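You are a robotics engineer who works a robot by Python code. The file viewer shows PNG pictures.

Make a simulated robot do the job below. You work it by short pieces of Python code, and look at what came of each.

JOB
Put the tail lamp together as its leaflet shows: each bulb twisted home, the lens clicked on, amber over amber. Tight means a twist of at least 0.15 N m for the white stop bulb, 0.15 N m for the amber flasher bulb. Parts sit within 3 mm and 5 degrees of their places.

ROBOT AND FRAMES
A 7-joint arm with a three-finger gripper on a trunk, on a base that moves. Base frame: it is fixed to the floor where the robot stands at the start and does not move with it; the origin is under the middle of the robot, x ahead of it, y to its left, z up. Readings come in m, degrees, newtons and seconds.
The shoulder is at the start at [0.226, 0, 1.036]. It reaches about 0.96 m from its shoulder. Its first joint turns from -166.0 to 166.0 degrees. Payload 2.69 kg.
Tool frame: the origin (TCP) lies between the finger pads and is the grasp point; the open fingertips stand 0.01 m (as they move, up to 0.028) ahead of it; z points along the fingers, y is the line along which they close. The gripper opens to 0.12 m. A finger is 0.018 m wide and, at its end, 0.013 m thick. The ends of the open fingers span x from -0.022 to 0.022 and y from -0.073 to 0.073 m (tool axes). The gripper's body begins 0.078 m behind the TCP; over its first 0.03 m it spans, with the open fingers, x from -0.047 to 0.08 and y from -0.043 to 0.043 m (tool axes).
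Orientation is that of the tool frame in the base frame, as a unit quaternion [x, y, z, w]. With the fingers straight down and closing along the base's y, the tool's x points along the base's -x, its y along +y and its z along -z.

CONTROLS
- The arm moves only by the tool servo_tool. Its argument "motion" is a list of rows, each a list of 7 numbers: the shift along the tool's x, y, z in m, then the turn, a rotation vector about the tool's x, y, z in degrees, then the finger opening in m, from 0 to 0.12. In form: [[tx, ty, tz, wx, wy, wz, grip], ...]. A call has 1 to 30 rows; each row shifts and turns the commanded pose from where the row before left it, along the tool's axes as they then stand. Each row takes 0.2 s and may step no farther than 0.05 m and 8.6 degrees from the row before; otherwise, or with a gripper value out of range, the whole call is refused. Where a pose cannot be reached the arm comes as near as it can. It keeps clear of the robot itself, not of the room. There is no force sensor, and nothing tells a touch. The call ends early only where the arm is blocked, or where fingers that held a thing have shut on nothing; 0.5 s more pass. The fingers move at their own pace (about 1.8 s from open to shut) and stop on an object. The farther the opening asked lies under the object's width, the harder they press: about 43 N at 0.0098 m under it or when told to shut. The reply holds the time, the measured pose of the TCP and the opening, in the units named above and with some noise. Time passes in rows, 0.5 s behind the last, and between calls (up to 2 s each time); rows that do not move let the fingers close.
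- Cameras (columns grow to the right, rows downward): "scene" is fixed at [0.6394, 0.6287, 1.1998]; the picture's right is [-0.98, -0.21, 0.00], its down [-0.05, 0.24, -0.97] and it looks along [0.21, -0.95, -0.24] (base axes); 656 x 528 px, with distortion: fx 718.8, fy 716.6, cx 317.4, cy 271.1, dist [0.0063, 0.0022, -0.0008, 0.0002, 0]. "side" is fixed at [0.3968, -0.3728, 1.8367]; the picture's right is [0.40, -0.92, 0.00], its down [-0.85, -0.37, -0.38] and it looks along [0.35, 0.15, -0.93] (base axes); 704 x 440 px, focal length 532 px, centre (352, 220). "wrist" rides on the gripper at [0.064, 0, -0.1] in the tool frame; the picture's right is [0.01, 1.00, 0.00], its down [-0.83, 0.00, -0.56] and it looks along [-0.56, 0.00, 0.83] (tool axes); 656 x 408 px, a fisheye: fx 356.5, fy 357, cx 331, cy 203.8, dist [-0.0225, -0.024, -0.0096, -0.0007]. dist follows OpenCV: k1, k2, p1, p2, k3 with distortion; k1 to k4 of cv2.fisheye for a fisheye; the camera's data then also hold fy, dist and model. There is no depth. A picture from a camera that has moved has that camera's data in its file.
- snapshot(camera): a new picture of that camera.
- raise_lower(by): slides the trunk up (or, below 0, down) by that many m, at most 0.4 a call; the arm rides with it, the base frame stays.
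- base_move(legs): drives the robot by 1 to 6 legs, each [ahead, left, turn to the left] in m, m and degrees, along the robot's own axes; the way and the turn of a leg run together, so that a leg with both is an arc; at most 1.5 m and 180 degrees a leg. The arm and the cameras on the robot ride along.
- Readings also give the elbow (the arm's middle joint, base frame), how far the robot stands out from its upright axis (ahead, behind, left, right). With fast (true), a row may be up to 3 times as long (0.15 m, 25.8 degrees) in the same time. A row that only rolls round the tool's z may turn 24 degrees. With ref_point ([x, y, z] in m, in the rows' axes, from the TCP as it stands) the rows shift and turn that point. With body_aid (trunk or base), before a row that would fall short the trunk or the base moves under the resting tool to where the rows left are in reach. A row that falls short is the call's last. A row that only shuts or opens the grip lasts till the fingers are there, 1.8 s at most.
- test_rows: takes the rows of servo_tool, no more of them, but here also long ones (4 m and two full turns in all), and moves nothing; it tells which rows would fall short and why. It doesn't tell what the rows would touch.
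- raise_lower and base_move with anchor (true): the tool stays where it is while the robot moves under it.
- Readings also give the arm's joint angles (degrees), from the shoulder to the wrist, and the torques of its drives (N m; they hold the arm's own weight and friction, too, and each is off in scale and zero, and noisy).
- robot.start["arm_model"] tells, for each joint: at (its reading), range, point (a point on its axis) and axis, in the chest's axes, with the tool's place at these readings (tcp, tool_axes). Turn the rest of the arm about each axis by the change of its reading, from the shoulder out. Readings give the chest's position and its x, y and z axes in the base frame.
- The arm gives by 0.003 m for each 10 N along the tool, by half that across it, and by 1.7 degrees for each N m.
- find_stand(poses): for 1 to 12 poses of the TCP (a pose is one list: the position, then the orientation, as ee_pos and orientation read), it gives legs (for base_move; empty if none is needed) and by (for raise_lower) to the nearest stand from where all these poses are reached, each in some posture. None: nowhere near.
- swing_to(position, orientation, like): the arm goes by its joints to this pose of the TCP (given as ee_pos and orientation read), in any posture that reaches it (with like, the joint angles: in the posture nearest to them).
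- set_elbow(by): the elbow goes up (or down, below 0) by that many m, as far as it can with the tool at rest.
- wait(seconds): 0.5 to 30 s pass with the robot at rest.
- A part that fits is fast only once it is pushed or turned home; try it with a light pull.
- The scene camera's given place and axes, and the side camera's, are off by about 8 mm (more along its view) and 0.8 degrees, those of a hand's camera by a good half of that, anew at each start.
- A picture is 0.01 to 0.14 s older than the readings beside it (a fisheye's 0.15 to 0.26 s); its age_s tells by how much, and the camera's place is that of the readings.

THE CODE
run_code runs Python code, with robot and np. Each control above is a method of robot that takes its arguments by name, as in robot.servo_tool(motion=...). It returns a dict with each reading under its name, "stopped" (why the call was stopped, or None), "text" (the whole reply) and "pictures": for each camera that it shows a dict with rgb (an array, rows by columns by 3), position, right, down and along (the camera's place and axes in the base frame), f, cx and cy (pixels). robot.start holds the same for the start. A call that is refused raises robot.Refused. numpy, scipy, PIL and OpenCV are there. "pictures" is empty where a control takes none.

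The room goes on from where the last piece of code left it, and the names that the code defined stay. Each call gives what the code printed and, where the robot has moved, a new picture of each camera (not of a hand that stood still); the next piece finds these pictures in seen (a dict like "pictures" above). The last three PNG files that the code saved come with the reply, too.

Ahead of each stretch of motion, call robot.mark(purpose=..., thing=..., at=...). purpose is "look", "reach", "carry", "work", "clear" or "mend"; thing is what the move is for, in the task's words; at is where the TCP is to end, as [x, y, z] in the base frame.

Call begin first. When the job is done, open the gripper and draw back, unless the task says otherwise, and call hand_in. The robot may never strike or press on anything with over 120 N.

Request:
begin()

```text
The code runs in /workdir/runs/start0.
time: 0.0
ee_pos: [0.3774, -0.403, 1.1129]
orientation: [0.001, 1.0, 0.0, 0.0]
width: 0.1202
joint angles: [16.4, 111.0, 59.9, 96.4, -116.9, -115.2, -124.6]
joint torques: [-0.92, 16.97, -9.29, -2.09, 0.04, -0.27, -0.05]
elbow: [0.5329, -0.1198, 1.1815]
trunk travel left (down, up): [-0.613, 0.0]
robot x, y, heading: [-0.0016, 0.0013, 0.1]
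stands out: [0.604, 0.306, 0.306, 0.484]
chest position: [0.1267, -0.0005, 1.0369]
chest axes: [[1.0, 0.0, 0.0], [0.0, 1.0, 0.0], [0.0, 0.0, 1.0]]
at 0 s; pictures: scene, wrist, side
```

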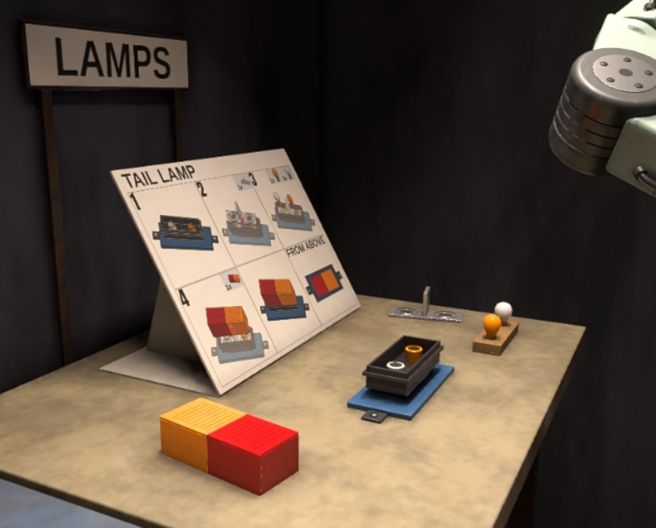

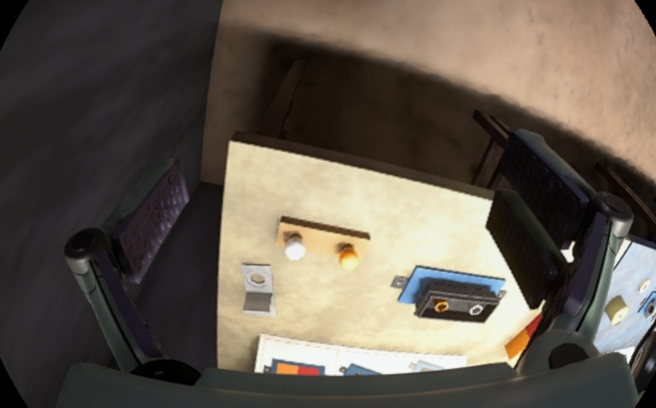

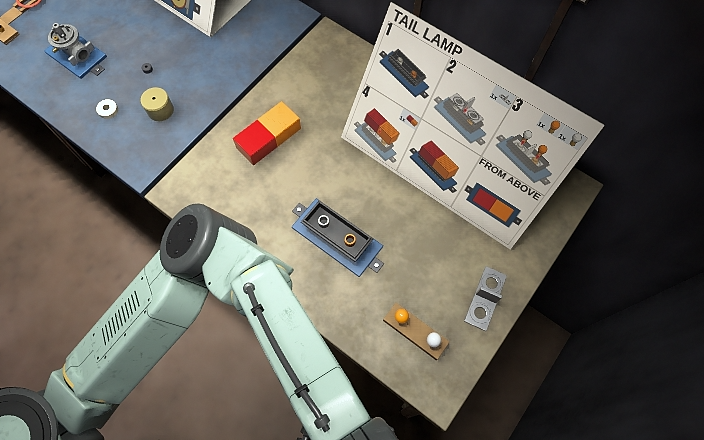

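```python
from PIL import Image
import cv2, json
S=robot.start
print(S.keys())
print(S['arm_model'])
for k,p in S['pictures'].items():
    print(k,{a:b for a,b in p.items() if a!='rgb'})
def crop(p,box,s,name):
    im=Image.fromarray(np.asarray(p['rgb']).astype(np.uint8)).crop(box)
    im=im.resize((int(im.width*s),int(im.height*s)),Image.LANCZOS); im.save(name)
P=S['pictures']
crop(P['side'],(335,0,615,255),4,'a.png')
crop(P['scene'],(100,140,370,400),4,'b.png')
crop(P['side'],(280,180,520,370),5,'c.png')
```

```text
dict_keys(['stopped', 'text', 'time', 'ee_pos', 'orientation', 'width', 'joint angles', 'joint torques', 'elbow', 'trunk travel left (down, up)', 'robot x, y, heading', 'stands out', 'chest position', 'chest axes', 'pictures', 'arm_model'])
{'at': [16.39, 111.02, 59.89, 96.39, -116.89, -115.16, -124.64], 'range': [[-164.0, 164.0], [-66.0, 124.0], [-147.0, 147.0], [2.0, 147.0], [-164.0, 164.0], [-115.0, 115.0], [-172.0, 172.0]], 'point': [[0.1, 0.0, 0.1], [0.1, 0.0, 0.0], [0.1967, -0.0284, 0.0387], [0.4077, -0.1223, 0.1457], [0.3783, -0.2204, 0.2091], [0.2525, -0.4028, 0.3132], [0.2524, -0.4028, 0.2432]], 'axis': [[0.0, 0.0, -1.0], [-0.2821, -0.9594, 0.0], [0.8955, -0.2633, 0.3588], [0.1562, -0.5688, -0.8075], [-0.5138, -0.745, 0.4254], [-0.823, 0.568, 0.0007], [-0.0007, 0.0003, -1.0]], 'slides': [False, False, False, False, False, False, False], 'tcp': [0.2523, -0.4027, 0.0778], 'tool_axes': [[-1.0, -0.0006, 0.0007], [-0.0006, 1.0, 0.0003], [-0.0007, 0.0003, -1.0]]}
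scene {'position': array([0.6394, 0.6287, 1.1998]), 'right': array([-0.9766, -0.2149,  0.    ]), 'down': array([-0.0518,  0.2354, -0.9705]), 'along': array([ 0.2086, -0.9478, -0.241 ]), 'f': 718.8, 'cx': 317.4, 'cy': 271.1, 'fy': 716.6, 'dist': array([ 0.0063,  0.0022, -0.0008,  0.0002,  0.    ]), 'model': 'radial', 'age_s': 0.096}
wrist {'position': array([ 0.3138, -0.4021,  1.2128]), 'right': array([-5.2e-03,  1.0e+00,  3.0e-04]), 'down': array([0.8319, 0.0042, 0.555 ]), 'along': array([ 0.5549,  0.0031, -0.8319]), 'f': 356.5, 'cx': 331.0, 'cy': 203.8, 'fy': 357.0, 'dist': array([-0.0225, -0.024 , -0.0096, -0.0007]), 'model': 'fisheye', 'age_s': 0.18}
side {'position': array([ 0.3968, -0.3728,  1.8367]), 'right': array([ 0.4006, -0.9163,  0.    ]), 'down': array([-0.8476, -0.3706, -0.3797]), 'along': array([ 0.3479,  0.1521, -0.9251]), 'f': 532.4, 'cx': 352.0, 'cy': 220.0, 'age_s': 0.079}
at 0 s; pictures: a.png, b.png, c.png
```

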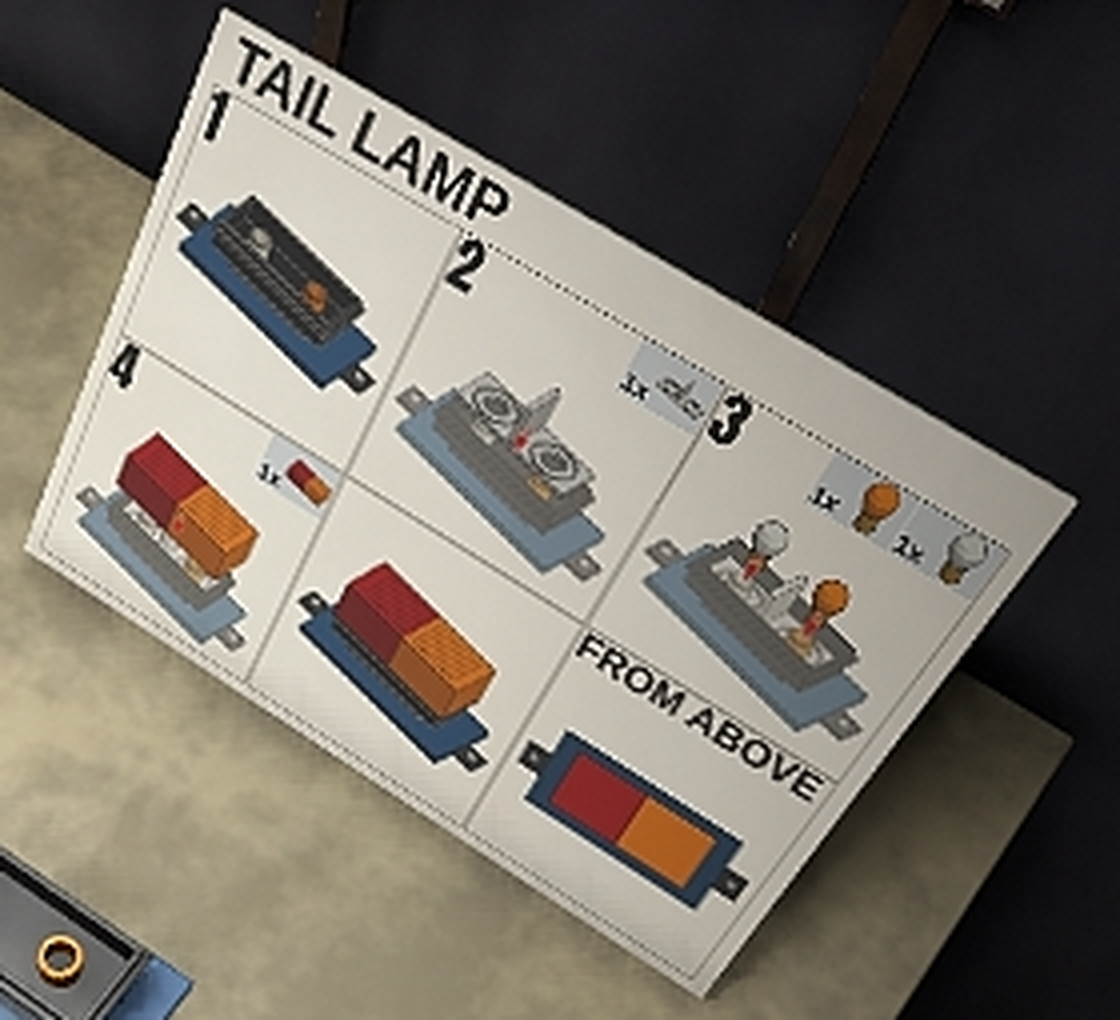

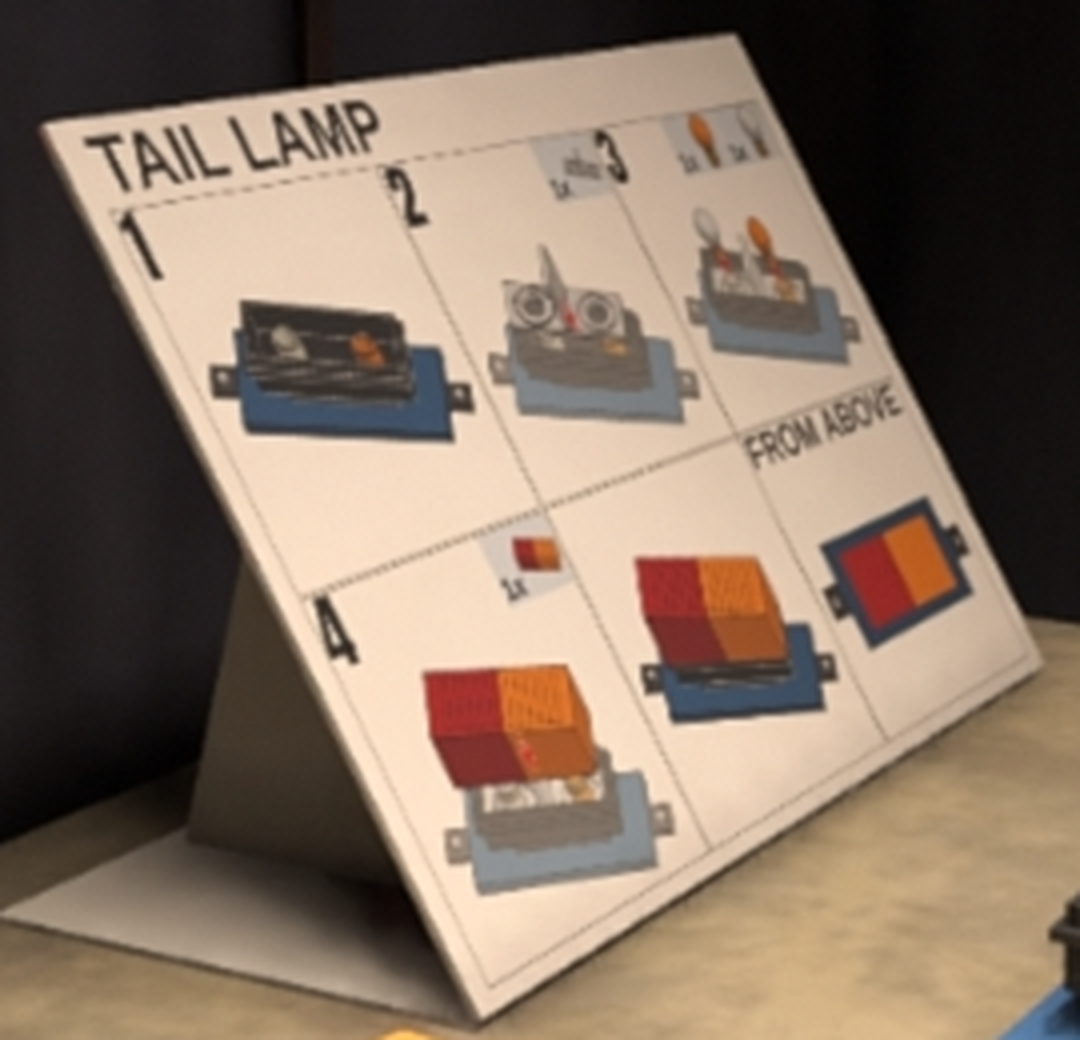

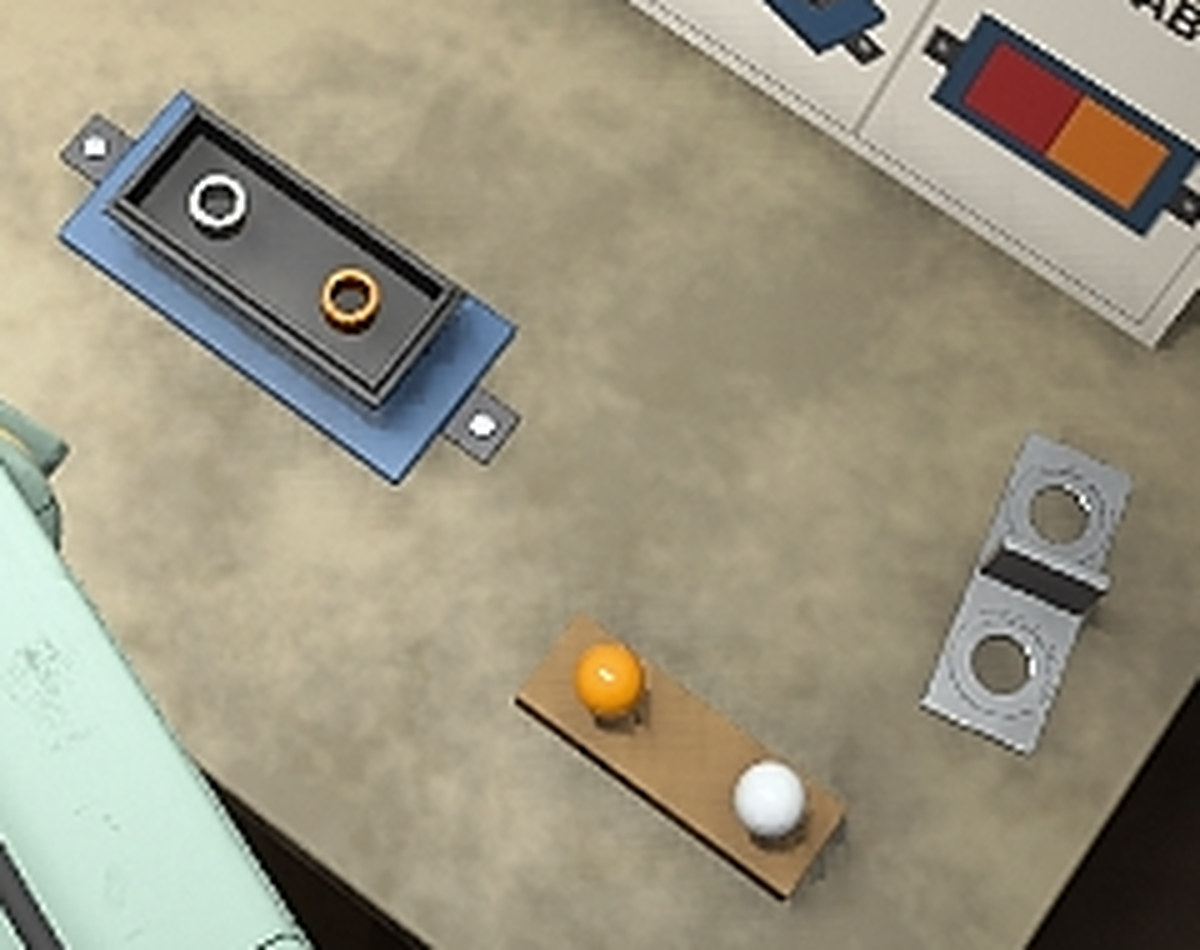

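```python
def snap(cam,n=6):
    ims=[]
    for i in range(n):
        r=robot.snapshot(camera=cam); p=r['pictures'][cam]; ims.append(np.asarray(p['rgb']).astype(float))
    q=dict(p); q['rgb']=np.clip(np.mean(ims,0),0,255); 
    return q
A={c:snap(c,8) for c in ['scene','side','wrist']}
print({a:b for a,b in A['wrist'].items() if a!='rgb'})
from PIL import ImageDraw
def crop(p,box,s,name,grid=10,pts=None,gamma=1.0):
    a=np.asarray(p['rgb']).astype(float)
    a=255*(a/255)**gamma
    im=Image.fromarray(a.astype(np.uint8)).crop(box)
    im=im.resize((int(im.width*s),int(im.height*s)),Image.BICUBIC)
    d=ImageDraw.Draw(im)
    if grid:
        for x in range((box[0]//grid+1)*grid,box[2],grid):
            X=(x-box[0]+.5)*s; d.line([X,0,X,8],fill=(0,255,0)); d.text((X+2,8),str(x),fill=(0,255,0))
        for y in range((box[1]//grid+1)*grid,box[3],grid):
            Y=(y-box[1]+.5)*s; d.line([0,Y,8,Y],fill=(0,255,0)); d.text((10,Y-5),str(y),fill=(0,255,0))
        for x in range((box[0]//grid+1)*grid,box[2],grid):
            for y in range((box[1]//grid+1)*grid,box[3],grid):
                X=(x-box[0]+.5)*s;Y=(y-box[1]+.5)*s; d.ellipse([X-1,Y-1,X+1,Y+1],fill=(0,255,0))
    if pts is not None:
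        for u,v in pts:
            X=(u-box[0]+.5)*s;Y=(v-box[1]+.5)*s; d.ellipse([X-1.5,Y-1.5,X+1.5,Y+1.5],fill=(255,0,255))
    im.save(name)
crop(A['scene'],(340,275,530,430),6,'a.png')
crop(A['wrist'],(230,200,530,340),4,'b.png')
crop(A['side'],(285,190,395,285),10,'c.png')
```

```text
{'position': array([ 0.3138, -0.4021,  1.2128]), 'right': array([-5.2e-03,  1.0e+00,  3.0e-04]), 'down': array([0.8319, 0.0042, 0.555 ]), 'along': array([ 0.5549,  0.0031, -0.8319]), 'f': 356.5, 'cx': 331.0, 'cy': 203.8, 'fy': 357.0, 'dist': array([-0.0225, -0.024 , -0.0096, -0.0007]), 'model': 'fisheye', 'age_s': 0.18}
at 0 s; pictures: a.png, b.png, c.png
```

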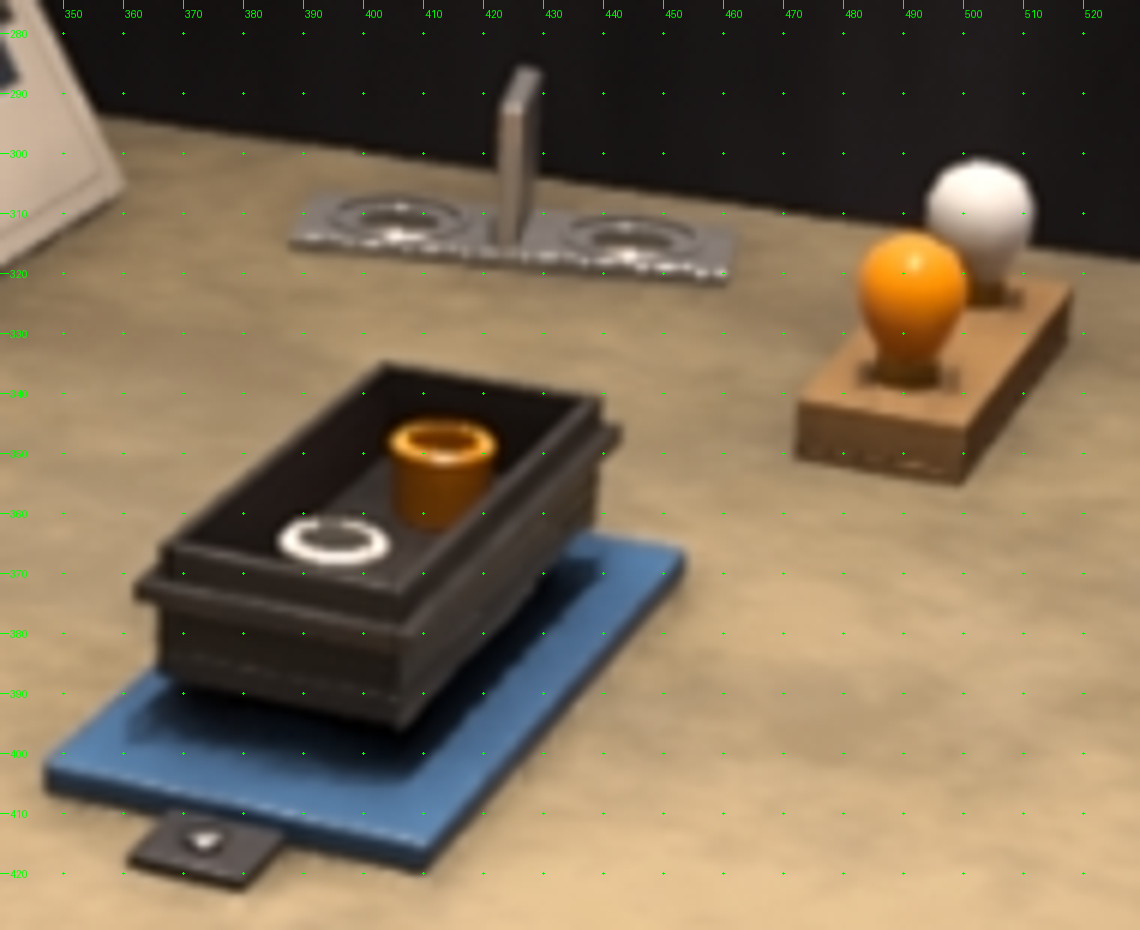

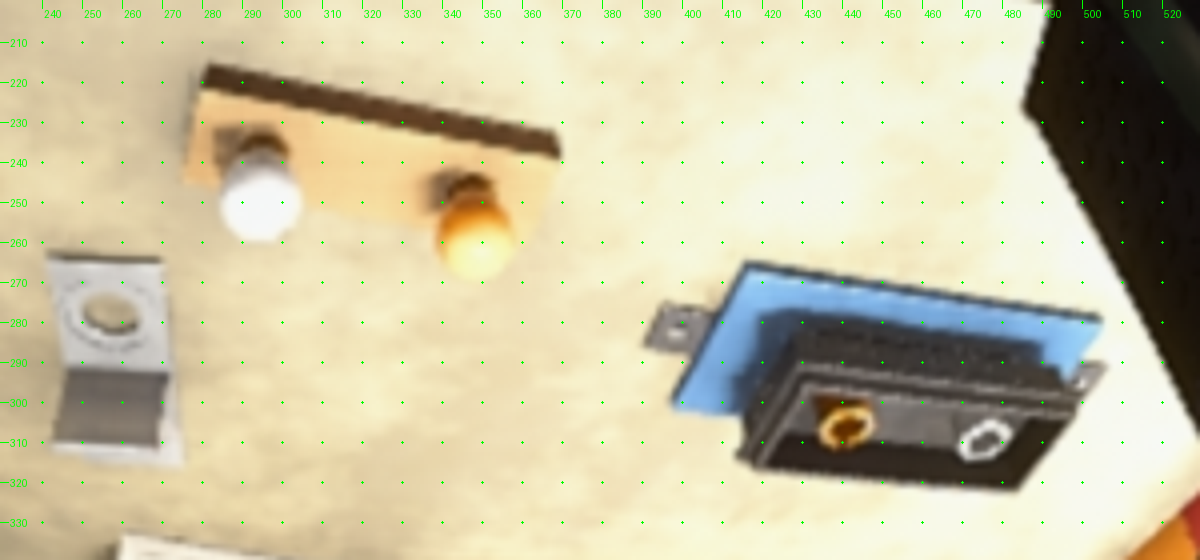

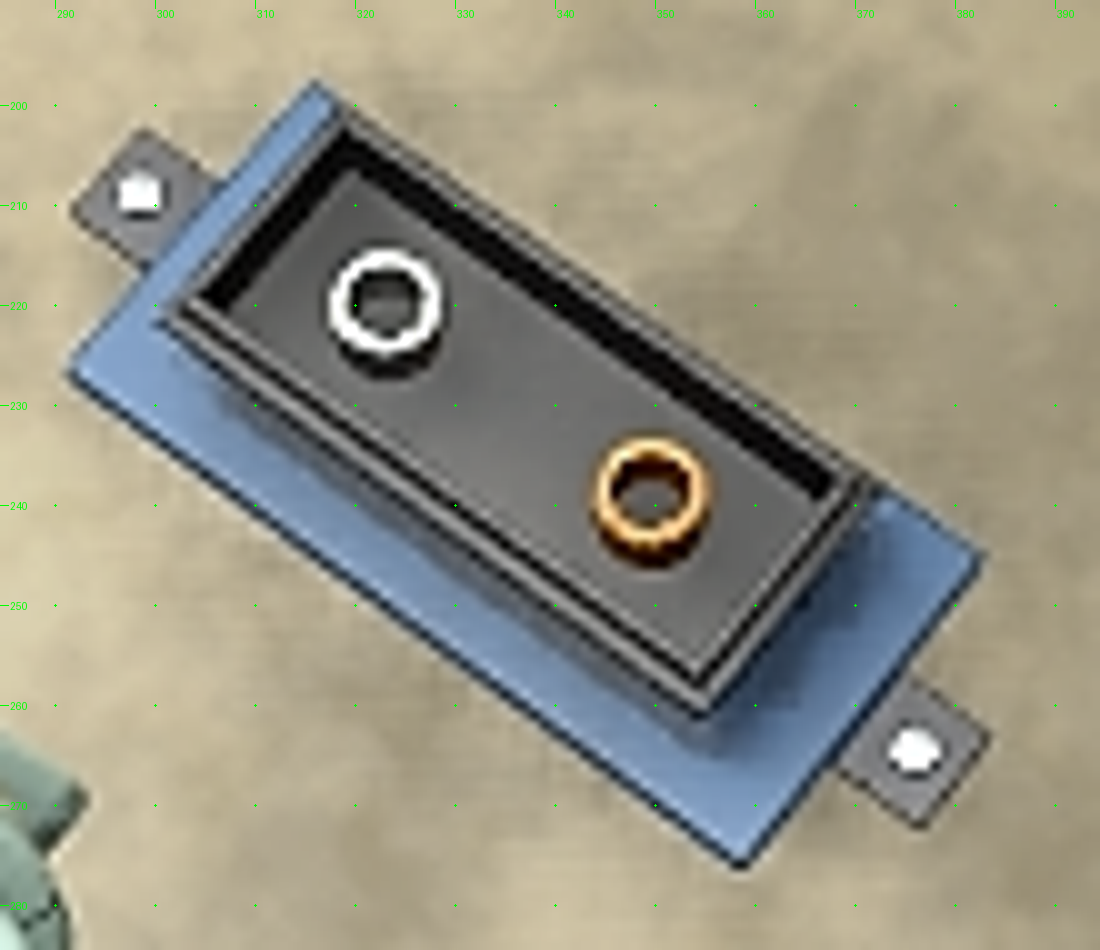

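```python
crop(A['side'],(375,255,515,370),8,'a.png')
crop(A['side'],(225,92,310,175),12,'b.png')
crop(A['scene'],(150,385,310,505),7,'c.png')
```

```text
at 0 s; pictures: a.png, b.png, c.png
```

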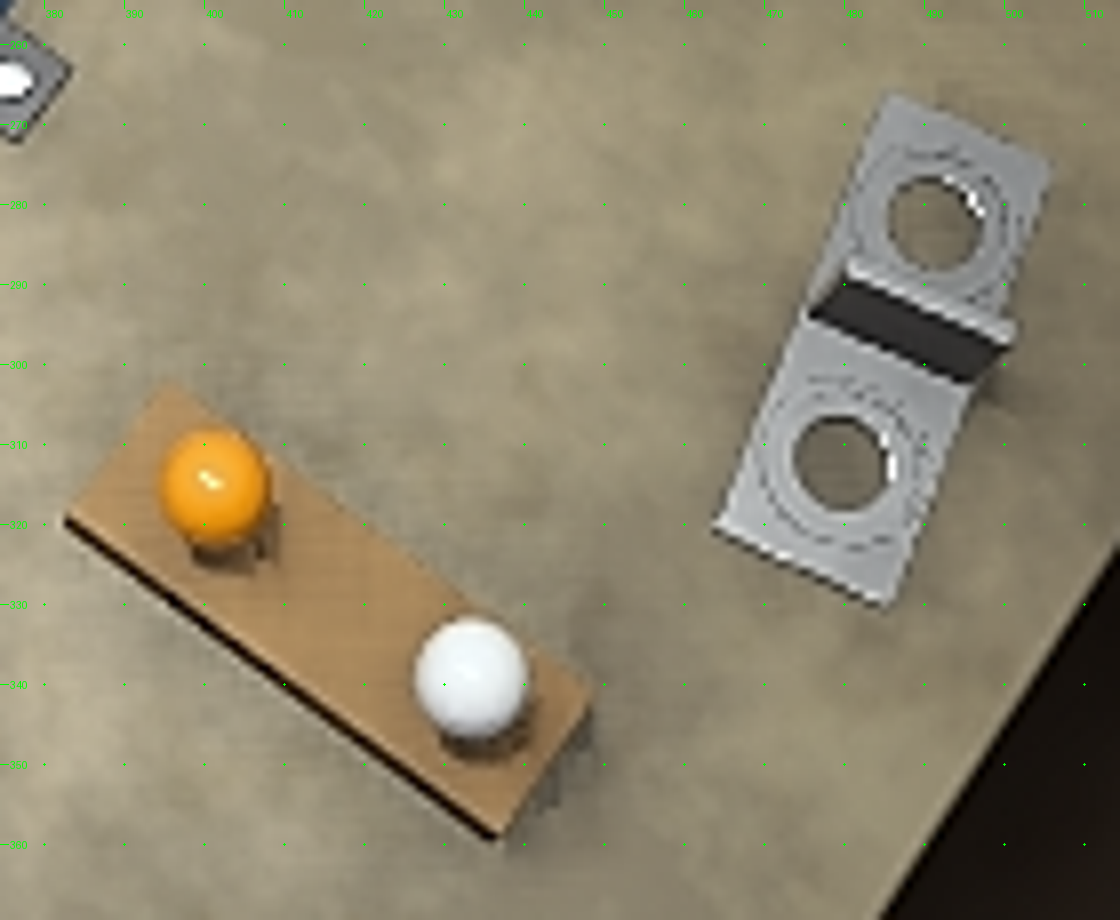

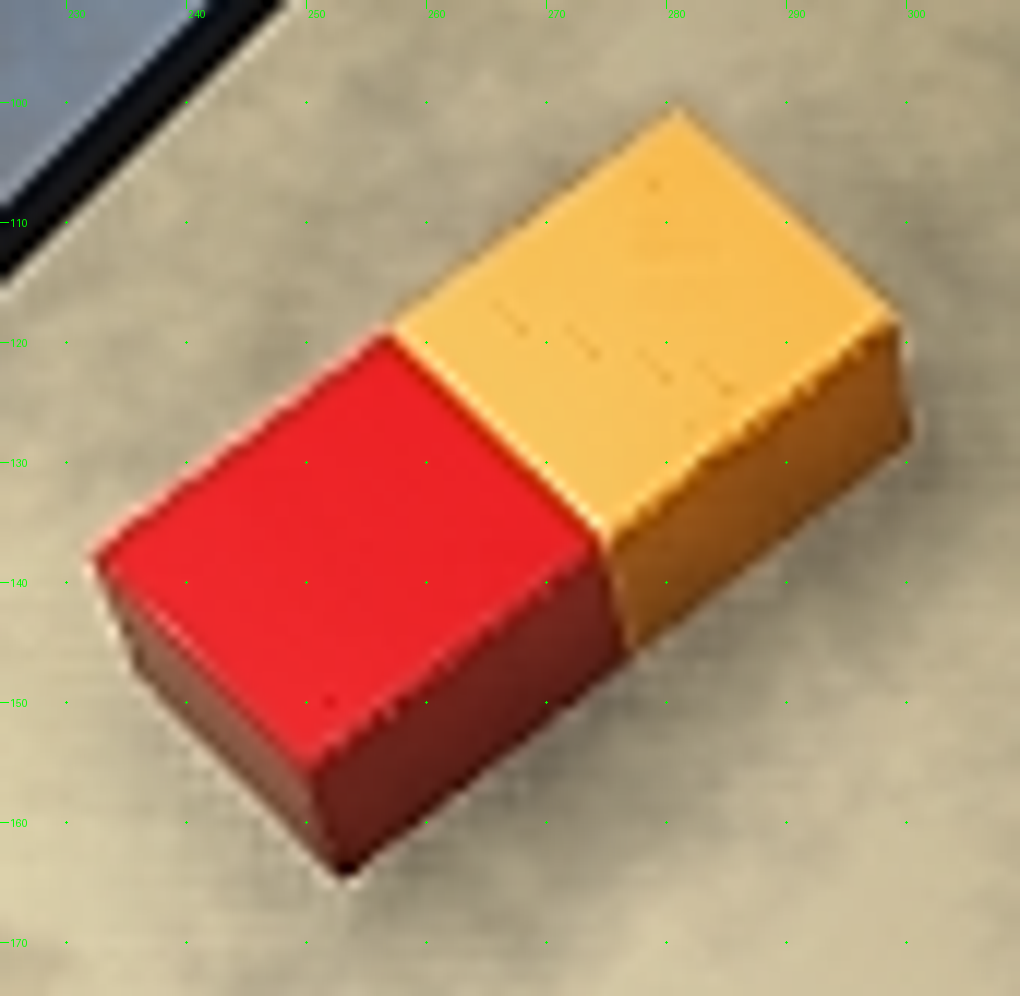

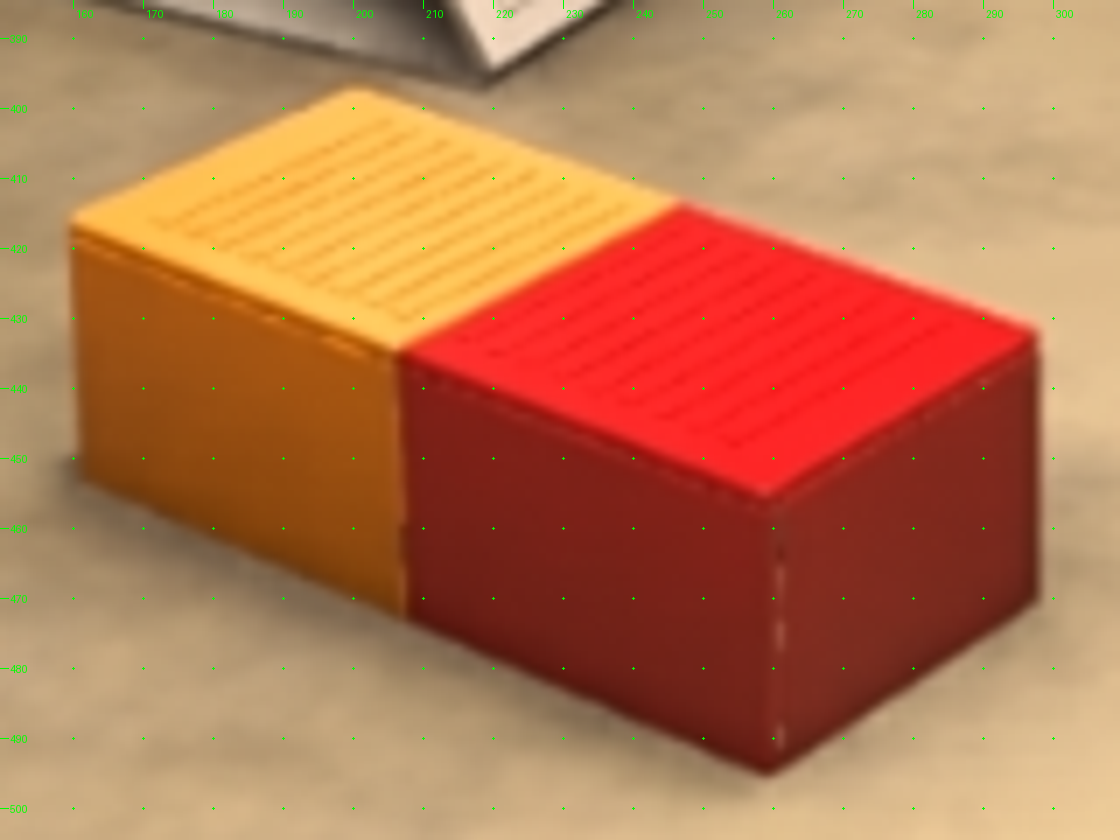

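```python
from scipy.spatial.transform import Rotation as Rot
from scipy.optimize import least_squares
np.set_printoptions(precision=4,suppress=True,linewidth=160)
def camRt(p):
    R=np.array([p['right'],p['down'],p['along']],float).T
    U,_,Vt=np.linalg.svd(R); return U@Vt,np.array(p['position'],float)
def corr(p,d):
    R,t=camRt(p); return R@Rot.from_rotvec(d[3:]).as_matrix(), t+R@d[:3]
def projc(p,X):
    X=np.atleast_2d(X); x=X[:,0]/X[:,2]; y=X[:,1]/X[:,2]
    m=p.get('model'); 
    if m=='fisheye':
        k=p['dist']; r=np.hypot(X[:,0],X[:,1])+1e-12; th=np.arctan2(r,X[:,2])
        td=th*(1+k[0]*th**2+k[1]*th**4+k[2]*th**6+k[3]*th**8); x=X[:,0]/r*td; y=X[:,1]/r*td
    elif m=='radial':
        k1,k2,p1,p2,k3=p['dist']; r2=x*x+y*y; f=1+k1*r2+k2*r2**2+k3*r2**3
        x,y=x*f+2*p1*x*y+p2*(r2+2*x*x), y*f+p1*(r2+2*y*y)+2*p2*x*y
    return np.c_[p['f']*x+p['cx'],p.get('fy',p['f'])*y+p['cy']]
D={'scene':np.zeros(6),'side':np.zeros(6),'wrist':np.zeros(6)}
def kind(p): return {'fisheye':'wrist','radial':'scene',None:'side'}[p.get('model')]
def proj(p,X,d=None):
    R,t=corr(p,D[kind(p)] if d is None else d); return projc(p,(np.atleast_2d(X)-t)@R)
def ray(p,uv):
    K=np.array([[p['f'],0,p['cx']],[0,p.get('fy',p['f']),p['cy']],[0,0,1.]]); u=np.array(uv,float).reshape(-1,1,2)
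    if p.get('model')=='fisheye': n=cv2.fisheye.undistortPoints(u,K,np.array(p['dist'],float))
    else: n=cv2.undistortPoints(u,K,np.array(p.get('dist',np.zeros(5)),float))
    n=np.c_[n.reshape(-1,2),np.ones(len(u))]; R,t=corr(p,D[kind(p)]); d=n@R.T
    return t,d/np.linalg.norm(d,axis=1)[:,None]
def onz(p,uv,z):
    t,d=ray(p,uv); return t+d*((z-t[2])/d[:,2])[:,None]
V={'side':A['side'],'scene':A['scene'],'w0':A['wrist']}
OBS={'side':dict(sw=(323.1,219.7),sa=(349.5,238.6),b1=(298.4,208.7),b2=(375.9,264.4),pNL=(291.2,226.5),pFL=(316,197.5),pFR=(383,245),pNR=(358.5,275.8),
 hNL=(302.5,220),hFL=(318.7,201),hFR=(370.3,237.3),hNR=(354.3,257.6),ba=(401.3,315),bw=(433.4,339),wNL=(382.3,319),wNR=(436.3,358.7),wFR=(448.5,341),wFL=(395.5,302),
 rFL=(486,266),rFR=(506,274.7),rNR=(485.3,329.7),rNL=(463.5,320.3),rhF=(491.3,282.3),rhN=(479.7,312.3),fL=(480.5,288),fR=(501,296.3),
 lAL=(281,100.3),lAR=(299.3,118),lRR=(250.3,155.7),lRL=(232,138),lML=(256.7,119),lMR=(274.8,136.7),lbRR=(253.3,165),lbRL=(235.8,147.5)),
 'scene':dict(sw=(395.2,364.5),sa=(413.3,348.2),b1=(373.5,414.3),pNL=(410,415.5),pFL=(347,401.8),pNR=(453.7,366.5),hNL=(406.5,372.5),hFL=(366,365.3),hFR=(403.3,334.7),hNR=(440,340.7),
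 ba=(491.6,322.3),bw=(502.8,309.7),wNL=(500,345.3),wFL=(472,341.5),wNR=(518.3,322.3),lAL=(159.3,415.7),lAR=(200.3,396.7),lRR=(298,431.7),lRL=(259.5,455.5),lML=(206.3,434.5),lMR=(246.7,413.5),
 lbRL=(259.3,495.5),lbRR=(298,470.5),rFL=(388,314.3),rNL=(460.7,319.7),rNR=(462.5,312.5),rFR=(392.5,306.5),rhF=(405.3,311),rhN=(444.3,314.2),fL=(424.8,292),fR=(427.5,286)),
 'w0':dict(sa=(441,306.3),sw=(475.7,309.3),b2=(398.7,281.8),pNR=(415.7,266),pNL=(504.7,280),pFR=(397,301.3),bw=(294.7,250),ba=(348.3,259.3),wNR=(279.3,222),wNL=(369.7,239.3),wFR=(275,245),
 rNR=(241.3,264.3),rNL=(270,265.3),rFL=(275.3,315.7),rhN=(257,278),fR=(242.7,311),fL=(269,312))}
LEVEL=[['sw','sa'],['b1','b2'],['pNL','pFL','pFR','pNR'],['hNL','hFL','hFR','hNR'],['ba','bw'],['wNL','wNR','wFR','wFL'],['rFL','rFR','rNR','rNL'],['fL','fR'],['lAL','lAR','lRR','lRL','lML','lMR'],['lbRR','lbRL']]
PT={}
def ba(extra=None):
    names=sorted({n for o in OBS.values() for n in o})
    x0=np.r_[np.zeros(18),np.concatenate([PT[n] if n in PT else next(onz(V[v],o[n],0.87)[0] for v,o in OBS.items() if n in o) for n in names])]
    ix={n:i for i,n in enumerate(names)}
    def f(x,show=False):
        d={'scene':x[:6],'side':x[6:12],'wrist':x[12:18]}; X=x[18:].reshape(-1,3); r=[]
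        for v,o in OBS.items():
            e=proj(V[v],X[[ix[n] for n in o]],d[kind(V[v])])-np.array(list(o.values())); r.append(e.ravel()/0.5)
            if show: print(v,'rms',np.sqrt((e**2).mean()).round(2),{n:q.round(1).tolist() for n,q in zip(o,e) if np.abs(q).max()>1})
        for k,s in (('scene',1),('side',1),('wrist',.55)):
            r.append(d[k]/(s*np.array([.005,.005,.008,.009,.009,.009])))
        for L in LEVEL:
            z=X[[ix[n] for n in L if n in ix],2]; r.append((z-z.mean())/0.0002)
        r.append([(X[ix['rNL'],2]-X[ix['lbRR'],2]-0.003)/0.001])
        return np.concatenate(r)
    s=least_squares(f,x0,loss='soft_l1',f_scale=2,x_scale=0.01); f(s.x,True)
    C=np.linalg.inv(s.jac.T@s.jac); sd=np.sqrt(np.diag(C))
    D.update({'scene':s.x[:6],'side':s.x[6:12],'wrist':s.x[12:18]}); print(D); print(sd[:18])
    for n in names: PT[n]=s.x[18:].reshape(-1,3)[ix[n]]; print(n,PT[n],(sd[18:].reshape(-1,3)[ix[n]]*1000).round(1))
ba()
for a,b in [('sw','sa'),('hNL','hNR'),('hFL','hFR'),('hNL','hFL'),('hNR','hFR'),('rNL','rFL'),('rNR','rFR'),('rNR','rNL'),('rhN','rhF'),('fR','fL'),('lRL','lAL'),('lRR','lAR'),('lRR','lRL'),('pNL','pNR'),('ba','bw')]:
    d=PT[b]-PT[a]; print(a,b,np.linalg.norm(d).round(4),np.degrees(np.arctan2(d[1],d[0])).round(1))
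```

```text
side rms 0.21 {}
scene rms 0.2 {}
w0 rms 0.21 {}
{'scene': array([-0.0006,  0.0005, -0.0003, -0.0031, -0.0137, -0.0108]), 'side': array([ 0.002 , -0.0014,  0.0054, -0.0056,  0.006 , -0.0003]), 'wrist': array([ 0.0002, -0.0005, -0.0026, -0.0009, -0.0027,  0.0016])}
[0.0042 0.0037 0.0064 0.0025 0.004  0.0033 0.0041 0.0042 0.0051 0.0043 0.0047 0.0039 0.0026 0.0025 0.0036 0.0039 0.0039 0.0032]
b1 [ 0.7477 -0.111   0.8453] [3.7 3.5 4.3]
b2 [ 0.7013 -0.2988  0.8453] [3.8 3.2 4.3]
ba [ 0.6212 -0.3796  0.8796] [3.5 3.1 4.2]
bw [ 0.605  -0.4472  0.8796] [3.6 3.3 4.2]
fL [ 0.7254 -0.4936  0.8852] [4.2 3.7 4.3]
fR [ 0.7251 -0.5333  0.8852] [4.2 3.8 4.3]
hFL [ 0.7638 -0.1509  0.8875] [3.7 3.4 4.1]
hFR [ 0.7345 -0.2716  0.8875] [3.8 3.2 4.1]
hNL [ 0.7153 -0.1396  0.8876] [3.5 3.3 4.1]
hNR [ 0.6857 -0.2599  0.8875] [3.5 3.2 4.1]
lAL [0.9445 0.0207 0.8816] [4.6 4.1 4.2]
lAR [ 0.9222 -0.0327  0.8815] [4.5 3.9 4.2]
lML [0.8836 0.0471 0.8816] [4.2 4.1 4.2]
lMR [ 0.8613 -0.006   0.8815] [4.1 3.9 4.1]
lRL [0.8226 0.0729 0.8815] [3.9 4.1 4.1]
lRR [0.801  0.0196 0.8815] [3.8 3.9 4.1]
lbRL [0.8233 0.0729 0.8409] [4.  4.1 4.4]
lbRR [0.8008 0.0206 0.8409] [3.9 3.9 4.4]
pFL [ 0.7827 -0.1334  0.8469] [3.9 3.5 4.3]
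pFR [ 0.744  -0.2962  0.8469] [4.  3.3 4.3]
pNL [ 0.7072 -0.1149  0.8469] [3.5 3.4 4.3]
pNR [ 0.6671 -0.2776  0.8469] [3.5 3.1 4.3]
rFL [ 0.7846 -0.4948  0.8442] [4.5 3.8 4.5]
rFR [ 0.7829 -0.5362  0.8443] [4.6 4.  4.5]
rNL [ 0.667  -0.4899  0.8443] [3.9 3.6 4.5]
rNR [ 0.6663 -0.5327  0.8443] [4.  3.8 4.5]
rhF [ 0.7581 -0.5148  0.8448] [4.4 3.9 4.6]
rhN [ 0.6939 -0.5128  0.8447] [4.1 3.8 4.5]
sa [ 0.7177 -0.236   0.883 ] [3.6 3.2 4.1]
sw [ 0.7326 -0.1736  0.883 ] [3.6 3.3 4.1]
wFL [ 0.6463 -0.3607  0.8553] [3.6 3.3 4.3]
wFR [ 0.6181 -0.4761  0.8554] [3.7 3.5 4.3]
wNL [ 0.6077 -0.3509  0.8554] [3.5 3.1 4.3]
wNR [ 0.5797 -0.4668  0.8554] [3.6 3.4 4.3]
sw sa 0.0641 -103.4
hNL hNR 0.1238 -103.8
hFL hFR 0.1242 -103.7
hNL hFL 0.0499 -13.1
hNR hFR 0.0501 -13.5
rNL rFL 0.1177 -2.4
rNR rFR 0.1167 -1.7
rNR rNL 0.0428 89.0
rhN rhF 0.0641 -1.8
fR fL 0.0397 89.6
lRL lAL 0.1326 -23.2
lRR lAR 0.132 -23.3
lRR lRL 0.0575 68.0
pNL pNR 0.1676 -103.9
ba bw 0.0695 -103.5
at 0 s; pictures: none, as the robot has not moved
```

```python
crop(A['side'],(425,75,595,195),7,'a.png',grid=0)
crop(A['wrist'],(0,100,656,408),2,'b.png',grid=50,gamma=0.6)
ST={}
def upd(r):
    ST.update({k:r[k] for k in r if k not in('pictures','text')}); return r
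upd(robot.start)
def Rtool(yaw,tilt=0):
    # yaw: heading of the tool's y (closing line) in the base frame
    a=np.radians(yaw); y=np.array([np.cos(a),np.sin(a),0]); z=np.array([0,0,-1.]); return np.c_[np.cross(y,z),y,z]@Rot.from_euler('y',tilt,degrees=True).as_matrix()
def rows_from(p,R,poses):
    rows=[]
    for q,Q,g in poses:
        rows.append([*(R.T@(q-p)),*Rot.from_matrix(R.T@Q).as_rotvec(degrees=True),g]); p,R=q,Q
    return [[float(v) for v in r] for r in rows]
p0=np.array(ST['ee_pos']); R0=Rot.from_quat(ST['orientation']).as_matrix()
H=(PT['sw']+PT['sa'])/2
poses=[(np.array([.725,-.5135,.99]),Rtool(-2),.04),(np.array([.725,-.5135,.895]),Rtool(-2),.04),(np.array([.725,-.5135,.98]),Rtool(-2),.0),(np.array([H[0],H[1],.98]),Rtool(76.3),0),(np.array([H[0],H[1],.92]),Rtool(76.3),0),
 (np.array([.62,-.38,.98]),Rtool(-14),.05),(np.array([.62,-.38,.9]),Rtool(-14),.05),(np.array([.872,.02,.98]),Rtool(66.8),.08),(np.array([.872,.02,.88]),Rtool(66.8),.08)]
r=robot.test_rows(motion=rows_from(p0,R0,poses)); print(r)
```

```text
{'stopped': None, 'text': 'would fall short: row 1, 2, 3 (row 1: the arm is stretched; short by 0.024 m and 6.0 degrees; another posture of the arm reaches the last pose; with body_aid the robot looks for a place from which the rows are in reach)', 'would fall short': 'row 1, 2, 3 (row 1: the arm is stretched; short by 0.024 m and 6.0 degrees; another posture of the arm reaches the last pose; with body_aid the robot looks for a place from which the rows are in reach)', 'pictures': {}}
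at 0 s; pictures: scene, wrist, side, a.png, b.png
```

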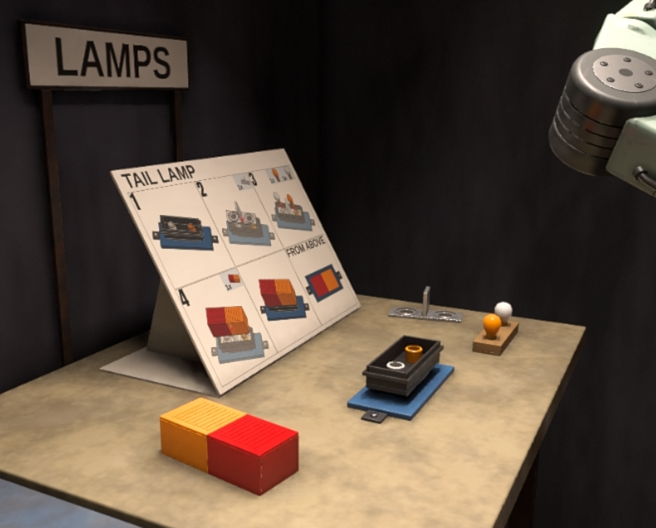

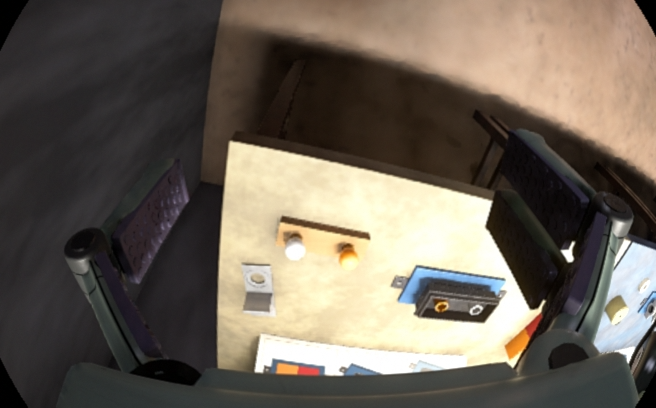

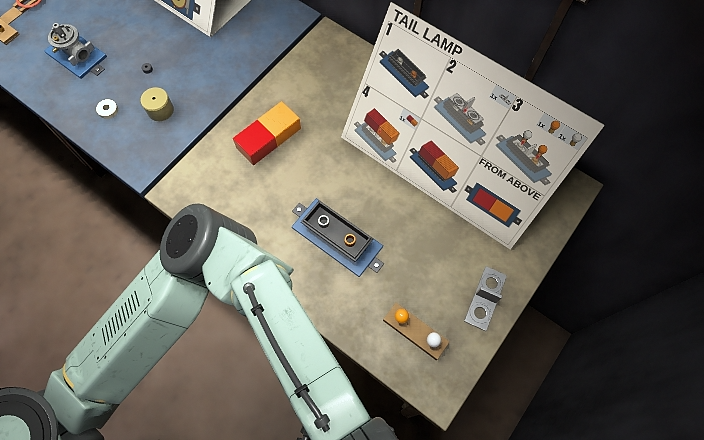

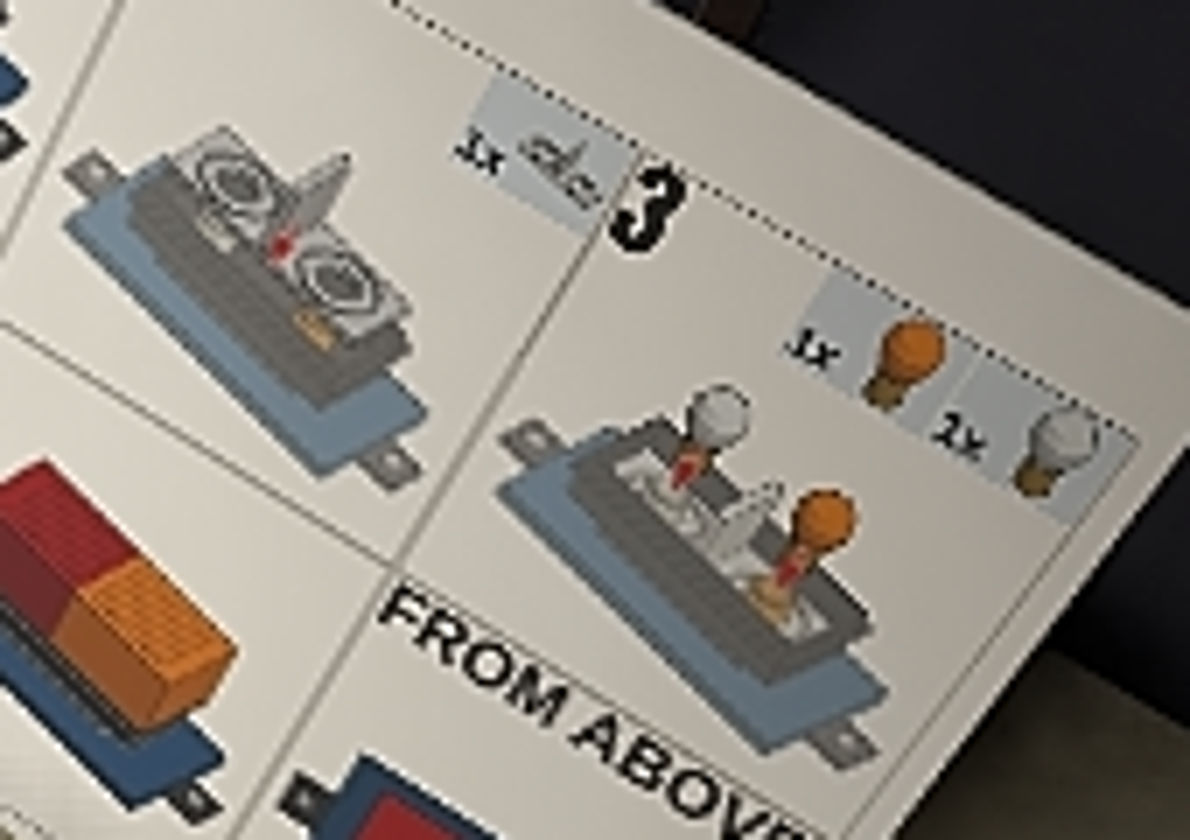

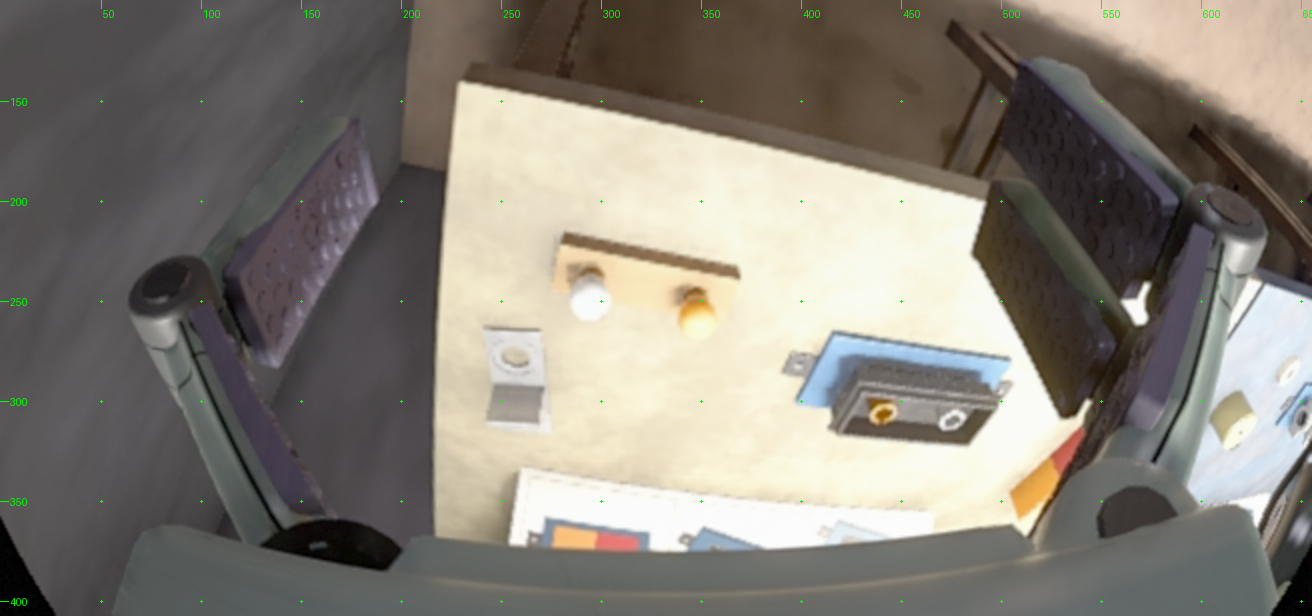

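```python
ZT=0.841
print('table',onz(A['side'],[(146,196),(445,431),(603,186),(325,17)],ZT))
print('leaflet bottom',onz(A['side'],[(341,137),(511,249)],ZT))
def tri(views):
    M=np.zeros((3,3));b=np.zeros(3)
    for p,uv in views:
        t,d=ray(p,uv); N=np.eye(3)-np.outer(d[0],d[0]); M+=N;b+=N@t
    return np.linalg.solve(M,b)
print('leaflet top',tri([(A['side'],(390.5,1.5)),(A['scene'],(110,171))]),tri([(A['side'],(604,125)),(A['scene'],(284,148))]))
print(robot.find_stand(poses=[[*map(float,q),*map(float,Rot.from_matrix(Q).as_quat())] for q,Q,g in poses]))
AM=S['arm_model']
def fk(q,chest):
    R=np.eye(3);t=np.zeros(3);pts=[]
    for i in range(7):
        a=np.array(AM['axis'][i]);a/=np.linalg.norm(a);p=np.array(AM['point'][i]); pts.append(R@p+t+chest)
        Ri=Rot.from_rotvec(a*np.radians(q[i]-AM['at'][i])).as_matrix(); t=t+R@(p-Ri@p); R=R@Ri
    return R@np.array(AM['tcp'])+t+chest, R@np.array(AM['tool_axes']).T, pts
def ik(p,R,q0,chest):
    lo,hi=np.array(AM['range']).T
    f=lambda q:(lambda a:np.r_[(a[0]-p)*1000,Rot.from_matrix(a[1].T@R).as_rotvec()*500,(q-q0)*.01])(fk(q,chest))
    s=least_squares(f,np.clip(q0,lo+.1,hi-.1),bounds=(lo,hi)); return s.x,np.abs(s.fun[:6]).max()
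for sh in [(0.08,-0.05),(0.10,-0.07)]:
    ch=np.array(S['chest position'])+[*sh,0]; q=np.array(S['joint angles']); print(sh)
    for p,R,g in poses:
        q,e=ik(p,R,q,ch); print(q.round(0),round(e,2),fk(q,ch)[2][3])
# finger pad corners in the tool frame
w=A['wrist']
def intool(w,uv,axis,val,p=None,R=None):
    p=np.array(ST['ee_pos']) if p is None else p; R=Rot.from_quat(ST['orientation']).as_matrix() if R is None else R
    t,d=ray(w,uv); t=R.T@(t-p); d=d@R
    return t+d*((val-t[axis])/d[:,axis])[:,None]
print(intool(w,[(178,159),(188,199),(137,282),(117,238)],1,-0.06))
print(intool(w,[(508,131),(500,168),(495,190),(485,226),(532,307),(561,247),(583,203)],1,0.06))
```

```text
table [[ 0.6501  0.1874  0.841 ]
 [ 0.4731 -0.5236  0.841 ]
 [ 1.0476 -0.6639  0.841 ]
 [ 1.2208  0.047   0.841 ]]
leaflet bottom [[ 0.9366 -0.1207  0.841 ]
 [ 0.8391 -0.53    0.841 ]]
leaflet top [ 1.0811 -0.1561  1.104 ] [ 0.9809 -0.5626  1.1047]
{'stopped': None, 'text': 'legs: [[0.15, -0.15, 0.0]]\nby: 0.0', 'legs': [[0.15, -0.15, 0.0]], 'by': 0.0, 'pictures': {}}
(0.08, -0.05)
[  16.  102.   77.   63.  -94. -107.   11.] 0.0 [ 0.6347 -0.1804  1.117 ]
[  13.   94.   81.   70.  -90. -100.    9.] 0.0 [ 0.6483 -0.1657  1.067 ]
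[  16.  101.   77.   64.  -94. -106.   11.] 0.0 [ 0.6367 -0.1783  1.1117]
[ -35.  100.   70.  108. -106. -105.  -63.] 0.0 [0.6146 0.1238 1.1123]
[ -36.   96.   76.  112. -101. -101.  -64.] 0.0 [0.6159 0.132  1.0812]
[  -7.   98.   69.  106. -104. -107.    1.] 0.0 [ 0.6627 -0.0398  1.1001]
[  -9.   92.   77.  111.  -97. -102.    1.] 0.0 [ 0.6673 -0.0298  1.0578]
[ -47.   97.   72.   80.  -94. -109.  -12.] 0.0 [0.5744 0.186  1.0939]
[ -49.   89.   78.   86.  -88. -102.  -13.] 0.0 [0.5675 0.2002 1.0401]
(0.1, -0.07)
[  12.  100.   74.   72.  -95. -108.    6.] 0.0 [ 0.6649 -0.1757  1.1106]
[   9.   93.   79.   78.  -90. -101.    4.] 0.0 [ 0.6759 -0.162   1.0602]
[  11.   99.   75.   73.  -95. -107.    6.] 0.0 [ 0.6665 -0.1739  1.1053]
[ -38.   98.   68.  113. -107. -107.  -65.] 0.0 [0.6247 0.1239 1.1025]
[ -40.   94.   74.  117. -101. -103.  -65.] 0.0 [0.6245 0.1321 1.0707]
[  -9.   96.   67.  112. -105. -109.   -3.] 0.0 [ 0.6835 -0.0462  1.0912]
[ -11.   90.   75.  117.  -97. -103.   -3.] 0.0 [ 0.6866 -0.0354  1.0479]
[ -51.   95.   69.   84.  -93. -111.  -12.] 0.0 [0.5788 0.1849 1.0824]
[ -53.   87.   76.   90.  -87. -104.  -13.] 0.0 [0.5693 0.1976 1.0276]
[[ 0.0068 -0.06    0.0176]
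 [-0.0128 -0.06    0.0185]
 [-0.0096 -0.06   -0.0343]
 [ 0.0085 -0.06   -0.0346]]
[[ 0.027   0.06   -0.0001]
 [ 0.013   0.06   -0.0004]
 [ 0.0043  0.06   -0.0009]
 [-0.0117  0.06   -0.0011]
 [-0.0084  0.06   -0.0451]
 [ 0.0142  0.06   -0.0446]
 [ 0.0286  0.06   -0.0459]]
at 0 s; pictures: scene, wrist, side
```

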